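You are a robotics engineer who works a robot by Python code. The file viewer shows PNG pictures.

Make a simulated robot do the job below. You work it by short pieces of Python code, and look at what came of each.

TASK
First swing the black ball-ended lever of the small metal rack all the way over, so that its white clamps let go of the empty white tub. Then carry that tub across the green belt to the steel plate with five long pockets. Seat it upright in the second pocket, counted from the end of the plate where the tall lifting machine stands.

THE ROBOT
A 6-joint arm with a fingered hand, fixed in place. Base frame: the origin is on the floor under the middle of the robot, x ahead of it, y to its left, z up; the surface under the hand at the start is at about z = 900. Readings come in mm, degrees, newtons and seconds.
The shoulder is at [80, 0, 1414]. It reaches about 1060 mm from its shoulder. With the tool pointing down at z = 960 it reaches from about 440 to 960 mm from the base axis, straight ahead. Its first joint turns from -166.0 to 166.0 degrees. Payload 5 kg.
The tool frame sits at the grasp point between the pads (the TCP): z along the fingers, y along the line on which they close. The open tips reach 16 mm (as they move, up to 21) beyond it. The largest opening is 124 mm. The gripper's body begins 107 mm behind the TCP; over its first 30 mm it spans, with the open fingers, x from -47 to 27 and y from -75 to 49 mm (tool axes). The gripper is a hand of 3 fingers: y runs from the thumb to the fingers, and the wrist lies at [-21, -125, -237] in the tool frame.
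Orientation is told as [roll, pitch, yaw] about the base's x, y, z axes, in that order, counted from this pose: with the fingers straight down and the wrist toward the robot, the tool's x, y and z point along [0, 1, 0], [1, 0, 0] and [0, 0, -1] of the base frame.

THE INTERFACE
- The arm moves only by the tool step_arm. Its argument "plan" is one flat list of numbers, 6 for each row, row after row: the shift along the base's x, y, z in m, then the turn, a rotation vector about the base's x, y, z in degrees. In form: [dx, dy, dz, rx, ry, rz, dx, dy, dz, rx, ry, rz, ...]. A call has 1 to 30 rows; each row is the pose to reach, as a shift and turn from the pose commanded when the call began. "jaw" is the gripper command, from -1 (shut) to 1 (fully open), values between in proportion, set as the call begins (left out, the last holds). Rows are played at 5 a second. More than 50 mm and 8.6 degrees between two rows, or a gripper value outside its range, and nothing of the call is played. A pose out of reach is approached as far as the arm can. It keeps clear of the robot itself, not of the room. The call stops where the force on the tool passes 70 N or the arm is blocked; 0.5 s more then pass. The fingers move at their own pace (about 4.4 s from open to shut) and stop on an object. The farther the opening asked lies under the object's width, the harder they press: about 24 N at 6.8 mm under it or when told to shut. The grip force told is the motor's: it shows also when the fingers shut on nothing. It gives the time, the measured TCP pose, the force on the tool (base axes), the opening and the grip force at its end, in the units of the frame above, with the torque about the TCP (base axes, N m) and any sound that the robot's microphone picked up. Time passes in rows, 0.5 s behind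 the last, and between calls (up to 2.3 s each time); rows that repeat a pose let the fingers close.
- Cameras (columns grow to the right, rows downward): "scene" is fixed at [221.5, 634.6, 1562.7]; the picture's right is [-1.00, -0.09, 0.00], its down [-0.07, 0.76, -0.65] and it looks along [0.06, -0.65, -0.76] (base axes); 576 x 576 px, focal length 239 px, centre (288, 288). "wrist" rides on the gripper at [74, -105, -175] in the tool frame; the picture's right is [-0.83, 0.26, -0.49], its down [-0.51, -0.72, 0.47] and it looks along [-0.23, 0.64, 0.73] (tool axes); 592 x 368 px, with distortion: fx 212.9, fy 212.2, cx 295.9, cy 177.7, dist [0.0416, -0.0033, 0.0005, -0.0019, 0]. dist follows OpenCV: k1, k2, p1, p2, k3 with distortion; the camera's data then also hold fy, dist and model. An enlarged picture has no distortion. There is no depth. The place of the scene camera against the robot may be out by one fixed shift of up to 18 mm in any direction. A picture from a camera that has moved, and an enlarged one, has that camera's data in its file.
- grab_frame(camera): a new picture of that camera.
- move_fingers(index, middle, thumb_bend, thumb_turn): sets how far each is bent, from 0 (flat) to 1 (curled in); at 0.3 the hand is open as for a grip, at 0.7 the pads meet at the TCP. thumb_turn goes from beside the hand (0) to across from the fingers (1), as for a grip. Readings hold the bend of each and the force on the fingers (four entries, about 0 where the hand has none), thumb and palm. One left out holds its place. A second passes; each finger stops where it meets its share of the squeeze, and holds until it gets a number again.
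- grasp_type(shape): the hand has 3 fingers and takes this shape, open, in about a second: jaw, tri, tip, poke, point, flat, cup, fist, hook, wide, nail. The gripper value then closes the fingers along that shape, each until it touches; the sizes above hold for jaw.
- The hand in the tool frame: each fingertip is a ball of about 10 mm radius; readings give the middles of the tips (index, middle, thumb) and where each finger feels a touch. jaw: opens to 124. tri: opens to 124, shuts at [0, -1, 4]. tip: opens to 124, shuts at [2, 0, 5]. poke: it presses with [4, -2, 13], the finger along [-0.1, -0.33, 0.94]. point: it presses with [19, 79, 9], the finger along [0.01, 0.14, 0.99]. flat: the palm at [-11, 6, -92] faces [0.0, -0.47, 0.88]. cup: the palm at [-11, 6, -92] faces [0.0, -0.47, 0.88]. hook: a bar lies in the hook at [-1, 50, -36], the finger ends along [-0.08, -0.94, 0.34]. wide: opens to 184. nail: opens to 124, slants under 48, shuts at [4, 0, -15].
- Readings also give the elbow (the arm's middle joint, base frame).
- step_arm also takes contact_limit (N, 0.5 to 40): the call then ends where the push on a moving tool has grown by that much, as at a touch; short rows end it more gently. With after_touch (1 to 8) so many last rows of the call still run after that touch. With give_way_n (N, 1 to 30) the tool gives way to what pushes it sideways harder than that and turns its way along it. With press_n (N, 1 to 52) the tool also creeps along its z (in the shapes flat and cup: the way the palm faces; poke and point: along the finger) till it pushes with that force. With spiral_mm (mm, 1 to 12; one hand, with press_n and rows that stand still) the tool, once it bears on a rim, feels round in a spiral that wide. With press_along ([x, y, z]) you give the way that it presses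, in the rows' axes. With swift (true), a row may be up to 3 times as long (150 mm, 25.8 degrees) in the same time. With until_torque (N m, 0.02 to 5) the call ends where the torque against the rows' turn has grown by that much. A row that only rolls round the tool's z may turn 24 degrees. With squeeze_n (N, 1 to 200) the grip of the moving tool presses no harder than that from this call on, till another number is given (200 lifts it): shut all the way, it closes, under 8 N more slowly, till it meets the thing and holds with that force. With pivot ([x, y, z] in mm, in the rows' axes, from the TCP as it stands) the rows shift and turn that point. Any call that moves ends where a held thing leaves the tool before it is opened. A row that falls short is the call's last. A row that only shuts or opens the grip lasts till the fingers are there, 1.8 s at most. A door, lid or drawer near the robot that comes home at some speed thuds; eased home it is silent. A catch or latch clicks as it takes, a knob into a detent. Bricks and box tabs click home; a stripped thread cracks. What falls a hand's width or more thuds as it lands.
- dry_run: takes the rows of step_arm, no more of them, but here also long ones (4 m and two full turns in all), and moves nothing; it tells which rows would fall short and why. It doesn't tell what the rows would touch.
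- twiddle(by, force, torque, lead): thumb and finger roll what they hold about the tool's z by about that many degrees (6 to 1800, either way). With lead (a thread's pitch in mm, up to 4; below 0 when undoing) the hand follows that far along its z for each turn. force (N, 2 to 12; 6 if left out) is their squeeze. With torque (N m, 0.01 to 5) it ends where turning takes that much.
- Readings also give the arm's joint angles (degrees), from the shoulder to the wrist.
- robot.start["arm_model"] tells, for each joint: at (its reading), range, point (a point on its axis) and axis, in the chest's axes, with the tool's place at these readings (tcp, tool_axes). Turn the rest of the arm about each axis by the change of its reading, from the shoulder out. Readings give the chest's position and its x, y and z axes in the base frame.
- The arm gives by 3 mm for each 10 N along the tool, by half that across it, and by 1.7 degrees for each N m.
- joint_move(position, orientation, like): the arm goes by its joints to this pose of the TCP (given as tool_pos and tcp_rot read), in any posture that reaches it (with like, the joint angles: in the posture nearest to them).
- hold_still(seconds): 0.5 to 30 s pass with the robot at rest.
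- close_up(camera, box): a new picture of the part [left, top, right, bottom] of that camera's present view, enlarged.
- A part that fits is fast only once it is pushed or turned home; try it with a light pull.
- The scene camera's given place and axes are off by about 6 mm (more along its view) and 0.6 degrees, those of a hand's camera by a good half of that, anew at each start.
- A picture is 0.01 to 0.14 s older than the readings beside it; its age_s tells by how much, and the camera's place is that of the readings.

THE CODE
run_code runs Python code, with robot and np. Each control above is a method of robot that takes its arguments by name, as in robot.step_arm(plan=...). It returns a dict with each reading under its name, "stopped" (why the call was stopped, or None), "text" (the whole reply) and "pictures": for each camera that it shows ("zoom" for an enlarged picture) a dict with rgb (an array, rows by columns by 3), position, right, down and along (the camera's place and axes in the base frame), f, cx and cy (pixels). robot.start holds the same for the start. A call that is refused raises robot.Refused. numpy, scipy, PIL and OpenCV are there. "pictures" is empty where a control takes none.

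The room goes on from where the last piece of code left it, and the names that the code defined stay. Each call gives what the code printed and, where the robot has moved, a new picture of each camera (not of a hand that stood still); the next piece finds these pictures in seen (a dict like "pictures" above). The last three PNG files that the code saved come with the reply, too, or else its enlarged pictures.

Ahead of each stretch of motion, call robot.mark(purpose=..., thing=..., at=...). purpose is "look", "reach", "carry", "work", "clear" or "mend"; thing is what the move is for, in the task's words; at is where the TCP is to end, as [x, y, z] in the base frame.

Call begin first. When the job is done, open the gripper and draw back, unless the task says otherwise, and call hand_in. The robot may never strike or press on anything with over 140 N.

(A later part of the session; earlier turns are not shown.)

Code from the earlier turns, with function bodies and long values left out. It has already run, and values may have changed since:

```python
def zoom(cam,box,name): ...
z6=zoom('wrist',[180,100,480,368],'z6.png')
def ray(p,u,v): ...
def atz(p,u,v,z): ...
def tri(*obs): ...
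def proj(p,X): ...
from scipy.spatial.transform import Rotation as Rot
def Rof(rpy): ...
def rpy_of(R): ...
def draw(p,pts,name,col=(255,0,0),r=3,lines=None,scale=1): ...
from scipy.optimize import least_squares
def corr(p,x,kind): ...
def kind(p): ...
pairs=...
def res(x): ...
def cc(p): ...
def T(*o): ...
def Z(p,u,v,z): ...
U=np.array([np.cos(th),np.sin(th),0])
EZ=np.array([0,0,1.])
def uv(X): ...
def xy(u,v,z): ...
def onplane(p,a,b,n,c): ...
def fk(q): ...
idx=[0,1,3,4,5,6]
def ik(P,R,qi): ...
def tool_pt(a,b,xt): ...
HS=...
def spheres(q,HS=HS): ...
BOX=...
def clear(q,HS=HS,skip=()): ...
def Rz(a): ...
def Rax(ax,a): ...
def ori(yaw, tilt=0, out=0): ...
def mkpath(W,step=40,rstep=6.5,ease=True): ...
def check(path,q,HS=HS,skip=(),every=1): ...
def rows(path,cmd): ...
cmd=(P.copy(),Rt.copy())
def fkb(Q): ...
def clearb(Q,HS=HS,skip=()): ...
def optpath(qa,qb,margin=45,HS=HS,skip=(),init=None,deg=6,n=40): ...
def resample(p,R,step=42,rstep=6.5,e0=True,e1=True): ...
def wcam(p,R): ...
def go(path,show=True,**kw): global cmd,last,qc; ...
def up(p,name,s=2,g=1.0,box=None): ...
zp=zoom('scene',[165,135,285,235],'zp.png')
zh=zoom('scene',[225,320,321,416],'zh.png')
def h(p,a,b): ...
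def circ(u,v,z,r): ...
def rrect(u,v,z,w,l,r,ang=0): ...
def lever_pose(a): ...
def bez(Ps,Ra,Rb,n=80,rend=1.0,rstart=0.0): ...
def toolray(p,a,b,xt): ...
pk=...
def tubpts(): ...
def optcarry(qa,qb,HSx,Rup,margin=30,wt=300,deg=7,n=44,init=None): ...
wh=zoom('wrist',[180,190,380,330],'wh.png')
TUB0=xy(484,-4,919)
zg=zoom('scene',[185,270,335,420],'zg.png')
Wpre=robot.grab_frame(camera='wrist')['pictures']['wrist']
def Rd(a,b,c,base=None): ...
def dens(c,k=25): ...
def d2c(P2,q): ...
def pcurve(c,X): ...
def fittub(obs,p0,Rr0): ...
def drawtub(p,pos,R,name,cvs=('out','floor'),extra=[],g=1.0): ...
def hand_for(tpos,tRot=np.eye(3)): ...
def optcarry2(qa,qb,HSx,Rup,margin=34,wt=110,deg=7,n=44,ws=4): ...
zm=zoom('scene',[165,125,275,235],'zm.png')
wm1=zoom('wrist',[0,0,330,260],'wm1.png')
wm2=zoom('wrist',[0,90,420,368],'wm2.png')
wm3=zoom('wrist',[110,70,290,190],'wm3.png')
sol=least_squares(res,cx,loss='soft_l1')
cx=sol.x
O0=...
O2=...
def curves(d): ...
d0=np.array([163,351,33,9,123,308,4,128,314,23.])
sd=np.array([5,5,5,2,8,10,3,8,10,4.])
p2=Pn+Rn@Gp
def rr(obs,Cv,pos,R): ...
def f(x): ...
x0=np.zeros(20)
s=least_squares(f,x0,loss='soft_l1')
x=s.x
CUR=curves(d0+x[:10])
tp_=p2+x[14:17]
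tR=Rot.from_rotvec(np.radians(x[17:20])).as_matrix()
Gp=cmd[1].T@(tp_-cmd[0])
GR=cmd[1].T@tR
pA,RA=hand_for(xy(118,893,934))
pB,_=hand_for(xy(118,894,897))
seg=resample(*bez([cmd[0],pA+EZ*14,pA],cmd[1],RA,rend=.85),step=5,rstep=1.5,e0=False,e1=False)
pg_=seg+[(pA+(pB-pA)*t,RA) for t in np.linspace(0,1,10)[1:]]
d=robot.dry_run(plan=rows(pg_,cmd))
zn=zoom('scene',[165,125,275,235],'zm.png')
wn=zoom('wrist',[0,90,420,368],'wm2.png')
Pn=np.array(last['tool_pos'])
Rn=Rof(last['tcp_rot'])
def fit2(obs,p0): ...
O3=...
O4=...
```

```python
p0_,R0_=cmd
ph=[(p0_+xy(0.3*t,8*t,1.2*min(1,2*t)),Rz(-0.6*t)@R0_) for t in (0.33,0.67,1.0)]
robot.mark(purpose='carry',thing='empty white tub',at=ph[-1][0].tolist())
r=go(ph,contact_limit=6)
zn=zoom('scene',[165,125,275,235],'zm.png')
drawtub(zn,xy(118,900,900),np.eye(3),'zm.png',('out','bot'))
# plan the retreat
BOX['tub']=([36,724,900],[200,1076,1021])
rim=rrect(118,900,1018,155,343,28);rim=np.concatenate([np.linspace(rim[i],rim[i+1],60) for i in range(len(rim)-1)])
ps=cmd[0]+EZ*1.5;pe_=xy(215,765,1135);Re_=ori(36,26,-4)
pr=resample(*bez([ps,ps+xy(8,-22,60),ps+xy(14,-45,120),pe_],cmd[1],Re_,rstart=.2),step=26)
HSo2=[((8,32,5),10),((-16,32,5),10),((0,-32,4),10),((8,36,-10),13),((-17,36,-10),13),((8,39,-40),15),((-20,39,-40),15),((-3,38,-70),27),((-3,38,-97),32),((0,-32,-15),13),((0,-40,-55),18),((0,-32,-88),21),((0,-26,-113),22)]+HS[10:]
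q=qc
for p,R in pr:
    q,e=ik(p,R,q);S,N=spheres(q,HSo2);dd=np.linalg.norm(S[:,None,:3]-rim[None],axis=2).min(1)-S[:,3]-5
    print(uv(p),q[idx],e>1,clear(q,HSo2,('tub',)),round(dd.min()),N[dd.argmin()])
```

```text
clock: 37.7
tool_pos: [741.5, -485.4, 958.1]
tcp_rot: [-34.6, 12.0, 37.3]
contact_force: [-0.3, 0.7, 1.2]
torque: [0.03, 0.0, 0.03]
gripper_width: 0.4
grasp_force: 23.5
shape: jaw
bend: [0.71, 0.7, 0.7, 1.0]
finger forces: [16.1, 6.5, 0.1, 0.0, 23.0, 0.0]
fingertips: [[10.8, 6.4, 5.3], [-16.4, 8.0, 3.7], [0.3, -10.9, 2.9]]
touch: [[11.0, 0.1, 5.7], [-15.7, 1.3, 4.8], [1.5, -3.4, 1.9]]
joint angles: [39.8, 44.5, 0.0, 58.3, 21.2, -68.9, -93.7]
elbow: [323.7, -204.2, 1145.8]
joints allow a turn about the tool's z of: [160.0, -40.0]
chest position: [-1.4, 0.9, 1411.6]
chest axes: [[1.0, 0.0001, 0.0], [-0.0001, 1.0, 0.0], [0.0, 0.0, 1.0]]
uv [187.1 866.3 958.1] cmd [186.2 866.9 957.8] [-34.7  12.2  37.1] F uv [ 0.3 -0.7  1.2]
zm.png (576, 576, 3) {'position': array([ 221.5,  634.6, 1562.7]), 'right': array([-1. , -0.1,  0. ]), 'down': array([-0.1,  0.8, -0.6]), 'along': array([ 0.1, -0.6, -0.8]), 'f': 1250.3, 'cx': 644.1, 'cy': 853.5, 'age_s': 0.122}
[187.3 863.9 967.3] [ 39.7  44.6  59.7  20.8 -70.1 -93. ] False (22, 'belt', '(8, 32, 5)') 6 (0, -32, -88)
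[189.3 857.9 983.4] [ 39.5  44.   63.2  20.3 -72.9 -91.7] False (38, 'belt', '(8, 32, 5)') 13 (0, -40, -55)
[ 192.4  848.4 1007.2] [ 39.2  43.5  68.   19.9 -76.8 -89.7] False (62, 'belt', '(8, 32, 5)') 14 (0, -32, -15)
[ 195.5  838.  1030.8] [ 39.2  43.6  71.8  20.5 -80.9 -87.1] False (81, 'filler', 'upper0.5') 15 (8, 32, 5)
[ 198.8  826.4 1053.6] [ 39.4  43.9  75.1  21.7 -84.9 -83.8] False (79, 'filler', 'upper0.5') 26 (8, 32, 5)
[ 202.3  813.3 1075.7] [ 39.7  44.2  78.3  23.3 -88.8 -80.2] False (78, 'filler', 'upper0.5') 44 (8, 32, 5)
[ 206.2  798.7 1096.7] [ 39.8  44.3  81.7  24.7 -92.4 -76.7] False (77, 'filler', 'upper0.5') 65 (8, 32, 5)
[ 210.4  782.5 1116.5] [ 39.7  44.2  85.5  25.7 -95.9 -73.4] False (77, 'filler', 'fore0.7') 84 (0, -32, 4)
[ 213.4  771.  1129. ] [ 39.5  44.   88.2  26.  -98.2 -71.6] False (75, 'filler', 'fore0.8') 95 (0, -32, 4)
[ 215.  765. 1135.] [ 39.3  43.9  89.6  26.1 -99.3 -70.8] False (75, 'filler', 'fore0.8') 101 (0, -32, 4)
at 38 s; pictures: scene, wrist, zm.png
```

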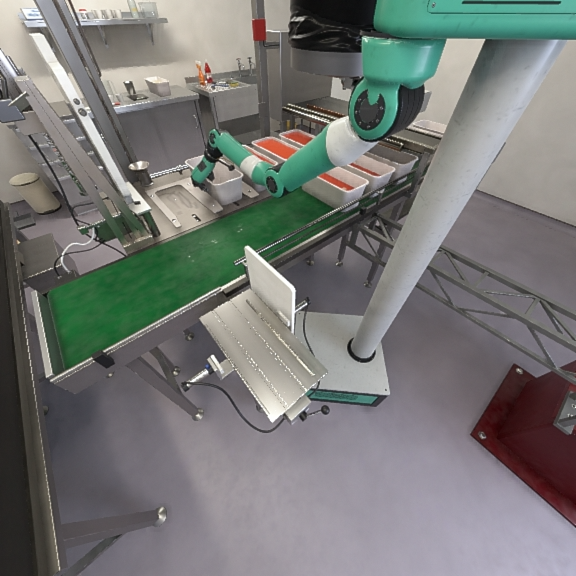

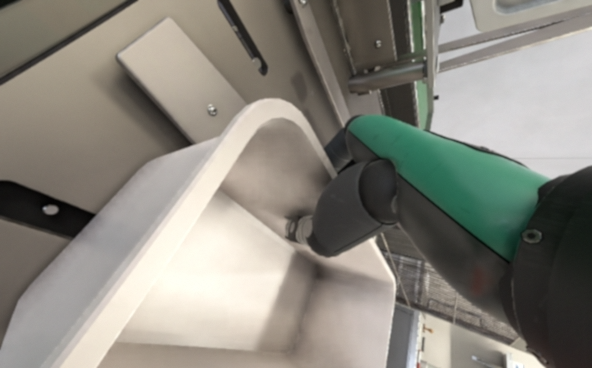

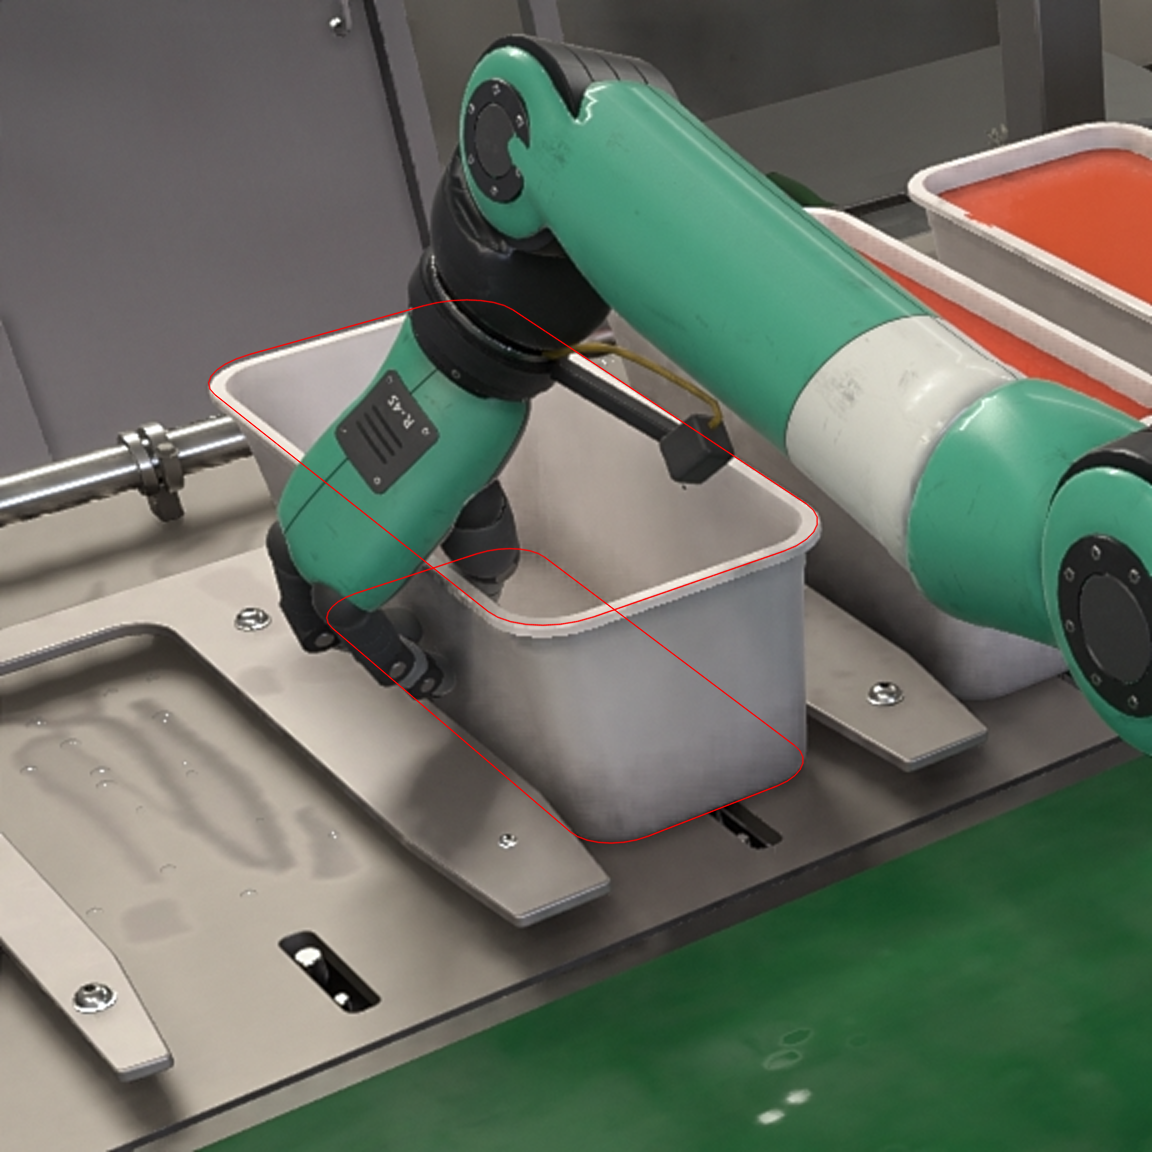

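```python
pe_=xy(235,735,1165);Re_=ori(34,26,-2)
pr=[(cmd[0],cmd[1])]*4+resample(*bez([cmd[0],ps+xy(8,-22,65),ps+xy(14,-50,140),pe_],cmd[1],Re_,rstart=.2),step=26)
check(pr[4:],qc,HSo2,('tub',),every=3)
d=robot.dry_run(plan=rows(pr,cmd));print(d['text'])
assert 'every row is in reach' in d['text']
robot.mark(purpose='clear',thing='empty white tub',at=pe_.tolist())
r=go(pr,jaw=0.3)
zo=zoom('scene',[165,125,295,235],'zo.png');up(zo,'zo.png')
drawtub(zo,xy(118,900,900),np.eye(3),'zo2.png',('out','bot'),extra=[CUR['out']+xy(-90.5,899,900)])
zq=zoom('scene',[175,235,375,445],'zq.png');up(zq,'zq.png')
print(proj(cc(zq),T(h(zg,1078,1074),h(wh,307,359))[0])*2)
```

```text
0 [187.2 864.2 965.8] [ 39.7  44.6  59.4  20.8 -69.9 -93.1] 0.0 (21, 'belt', '(8, 32, 5)')
3 [ 195.   840.1 1028.8] [ 39.1  43.5  71.6  20.1 -80.2 -87.7] 0.0 (81, 'filler', 'upper0.5')
6 [ 207.9  802.7 1094.1] [ 39.3  43.8  82.   23.6 -90.9 -77.7] 0.0 (80, 'filler', 'upper0.5')
9 [ 227.3  753.5 1149.2] [  38.4   43.3   93.    26.2 -100.2  -67.7] 0.0 (80, 'filler', 'fore0.7')
11 [ 235.  735. 1165.] [  37.5   43.    96.9   26.2 -103.1  -65.2] 0.0 (85, 'filler', 'fore0.7')
every row is in reach
fingertips at the last pose, as now bent (base frame): [[684.0, -348.0, 1156.0], [699.0, -367.0, 1169.0], [675.0, -364.0, 1163.0]]
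clock: 42.9
tool_pos: [682.9, -358.4, 1164.8]
tcp_rot: [-26.1, 1.8, 33.3]
contact_force: [-0.9, -0.2, -0.7]
torque: [0.0, 0.03, -0.03]
gripper_width: 79.6
grasp_force: 0.1
shape: jaw
bend: [0.44, 0.44, 0.44, 0.99]
finger forces: [0.0, 0.0, 0.1, 0.0, 0.1, 0.1]
fingertips: [[7.7, 49.3, 5.2], [-16.1, 49.3, 5.1], [-0.3, -50.9, 3.9]]
joint angles: [37.5, 42.7, 0.0, 97.3, 26.3, -103.1, -65.4]
elbow: [326.8, -188.4, 1133.5]
joints allow a turn about the tool's z of: [160.0, -20.0]
chest position: [-1.4, 1.0, 1411.6]
chest axes: [[1.0, 0.0001, 0.0], [-0.0001, 1.0, 0.0], [0.0, 0.0, 1.0]]
uv [ 234.6  734.7 1164.8] cmd [ 235.  735. 1165.] [-26.    1.8  33.1] F uv [-0.8 -0.5 -0.7]
zo.png (576, 576, 3) {'position': array([ 221.5,  634.6, 1562.7]), 'right': array([-1. , -0.1,  0. ]), 'down': array([-0.1,  0.8, -0.6]), 'along': array([ 0.1, -0.6, -0.8]), 'f': 1057.9, 'cx': 545.0, 'cy': 766.5, 'age_s': 0.125}
zq.png (576, 576, 3) {'position': array([ 221.5,  634.6, 1562.7]), 'right': array([-1. , -0.1,  0. ]), 'down': array([-0.1,  0.8, -0.6]), 'along': array([ 0.1, -0.6, -0.8]), 'f': 654.9, 'cx': 323.7, 'cy': 145.4, 'age_s': 0.125}
[[852.4 959.6]]
at 43 s; pictures: scene, wrist, zo.png, zo2.png, zq.png
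```

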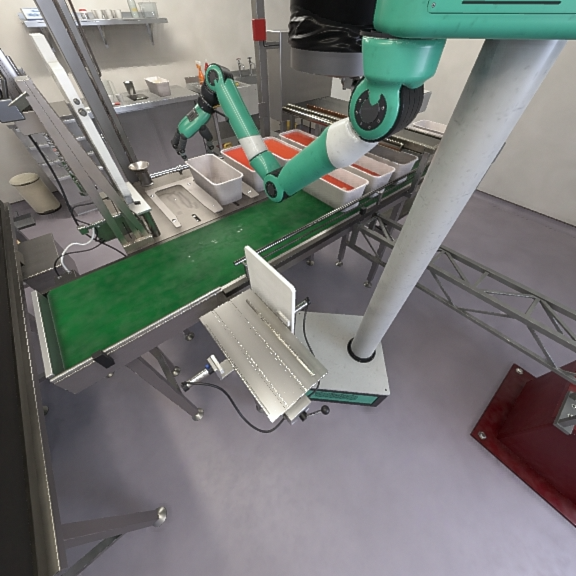

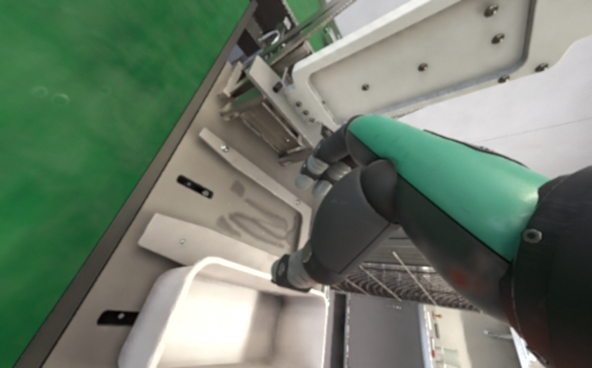

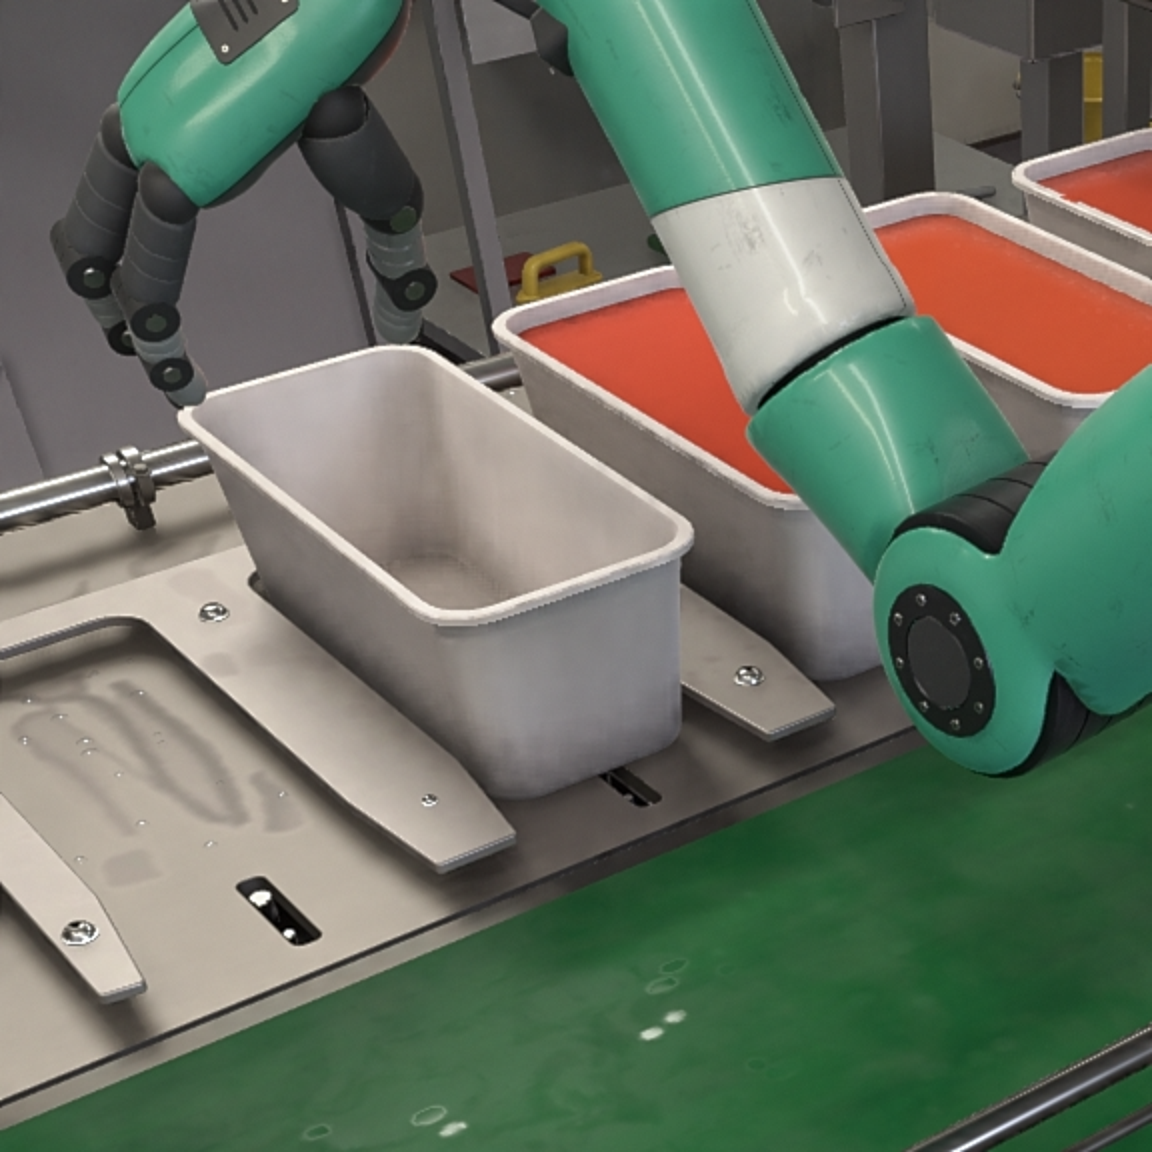

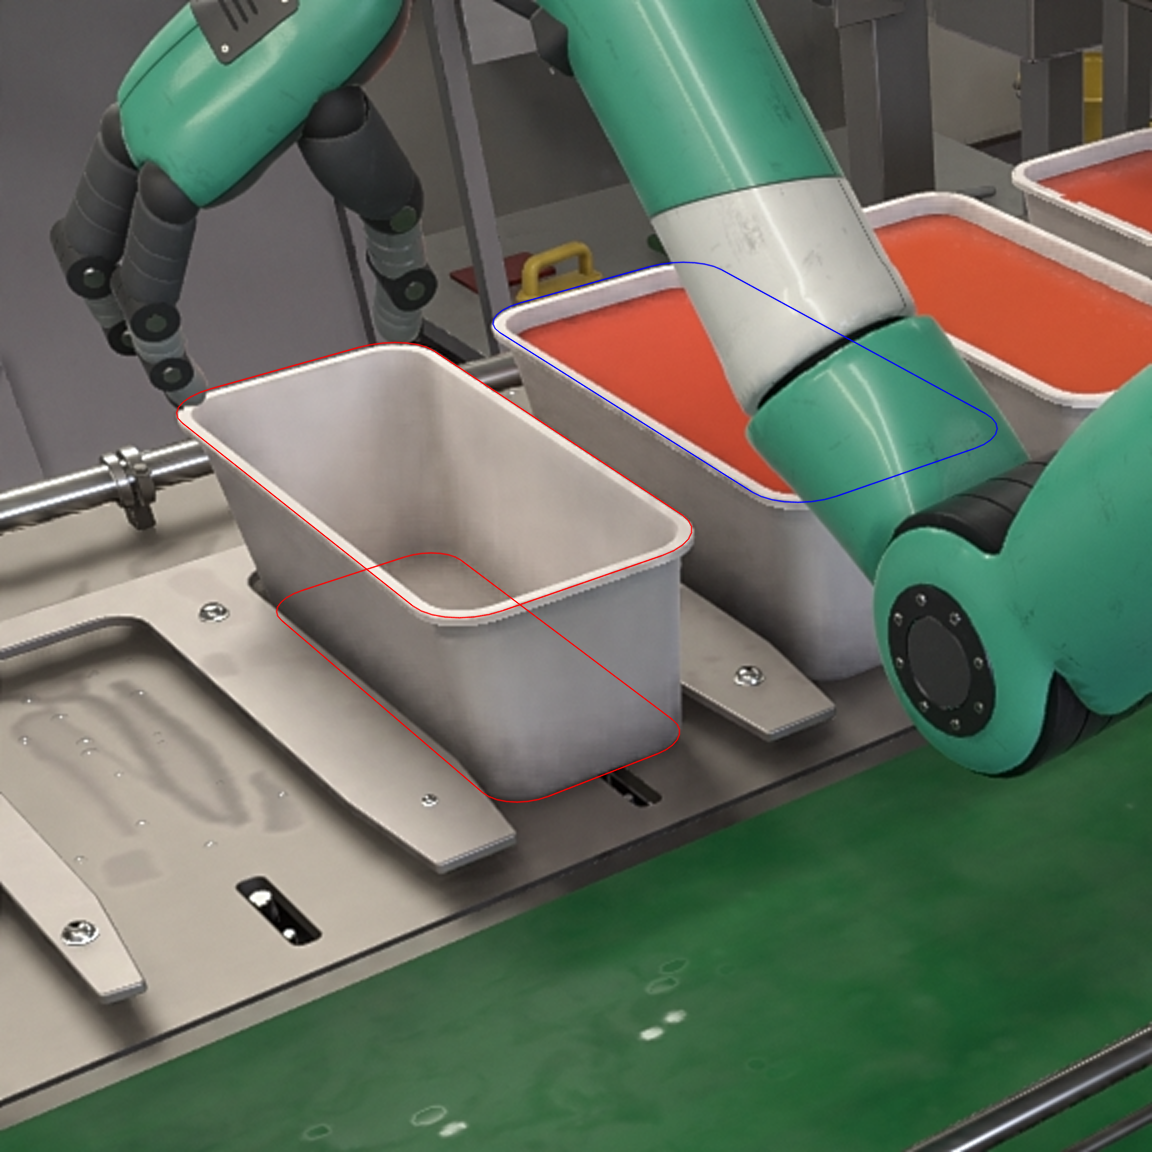

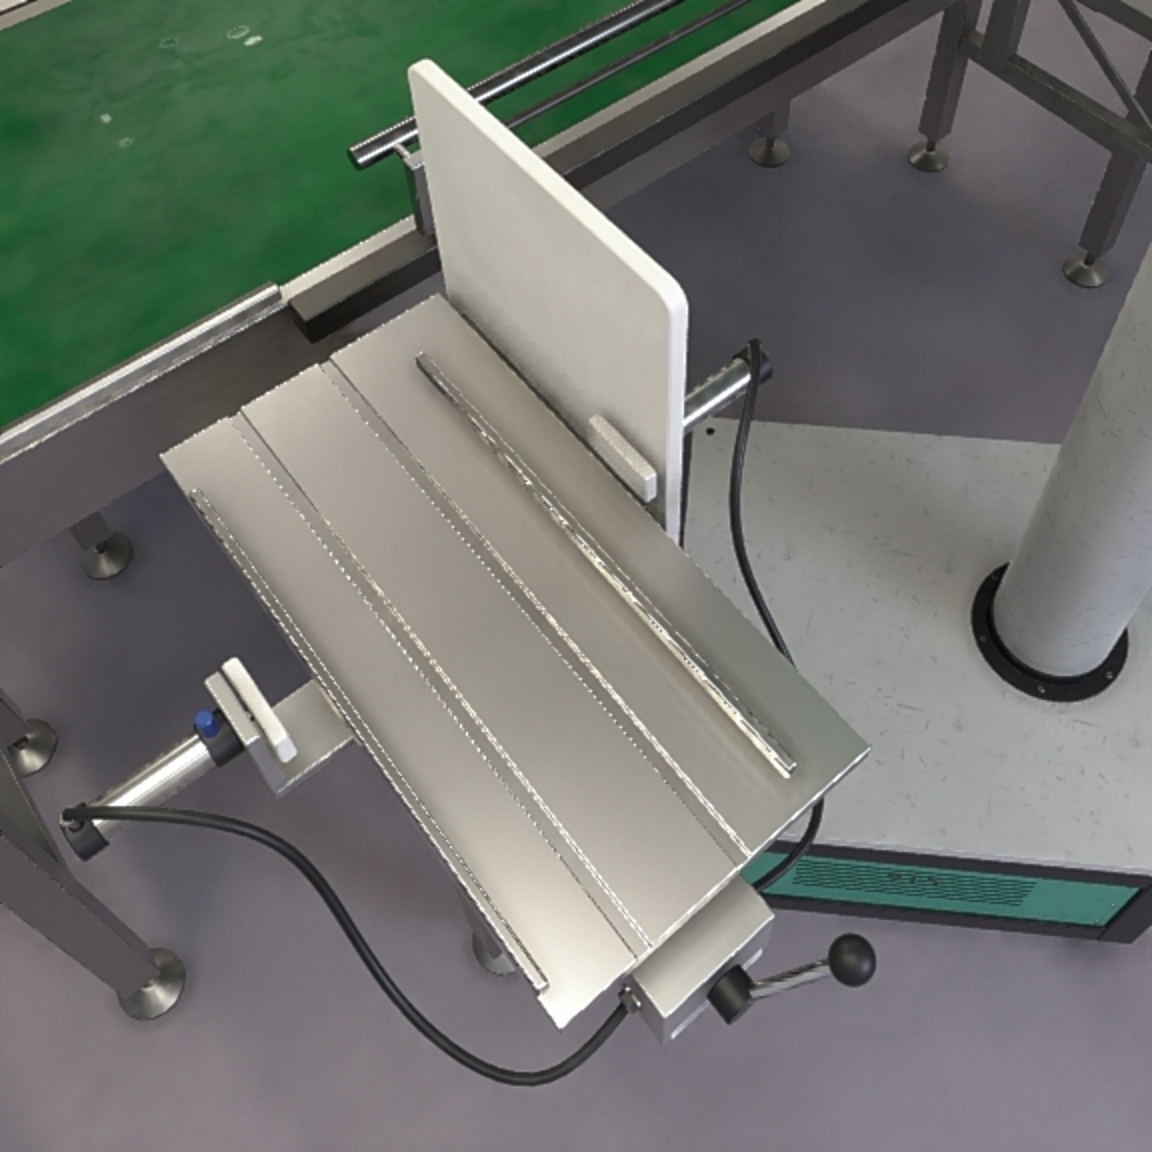

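Request:
hand_in()

```text
Handed in.
```

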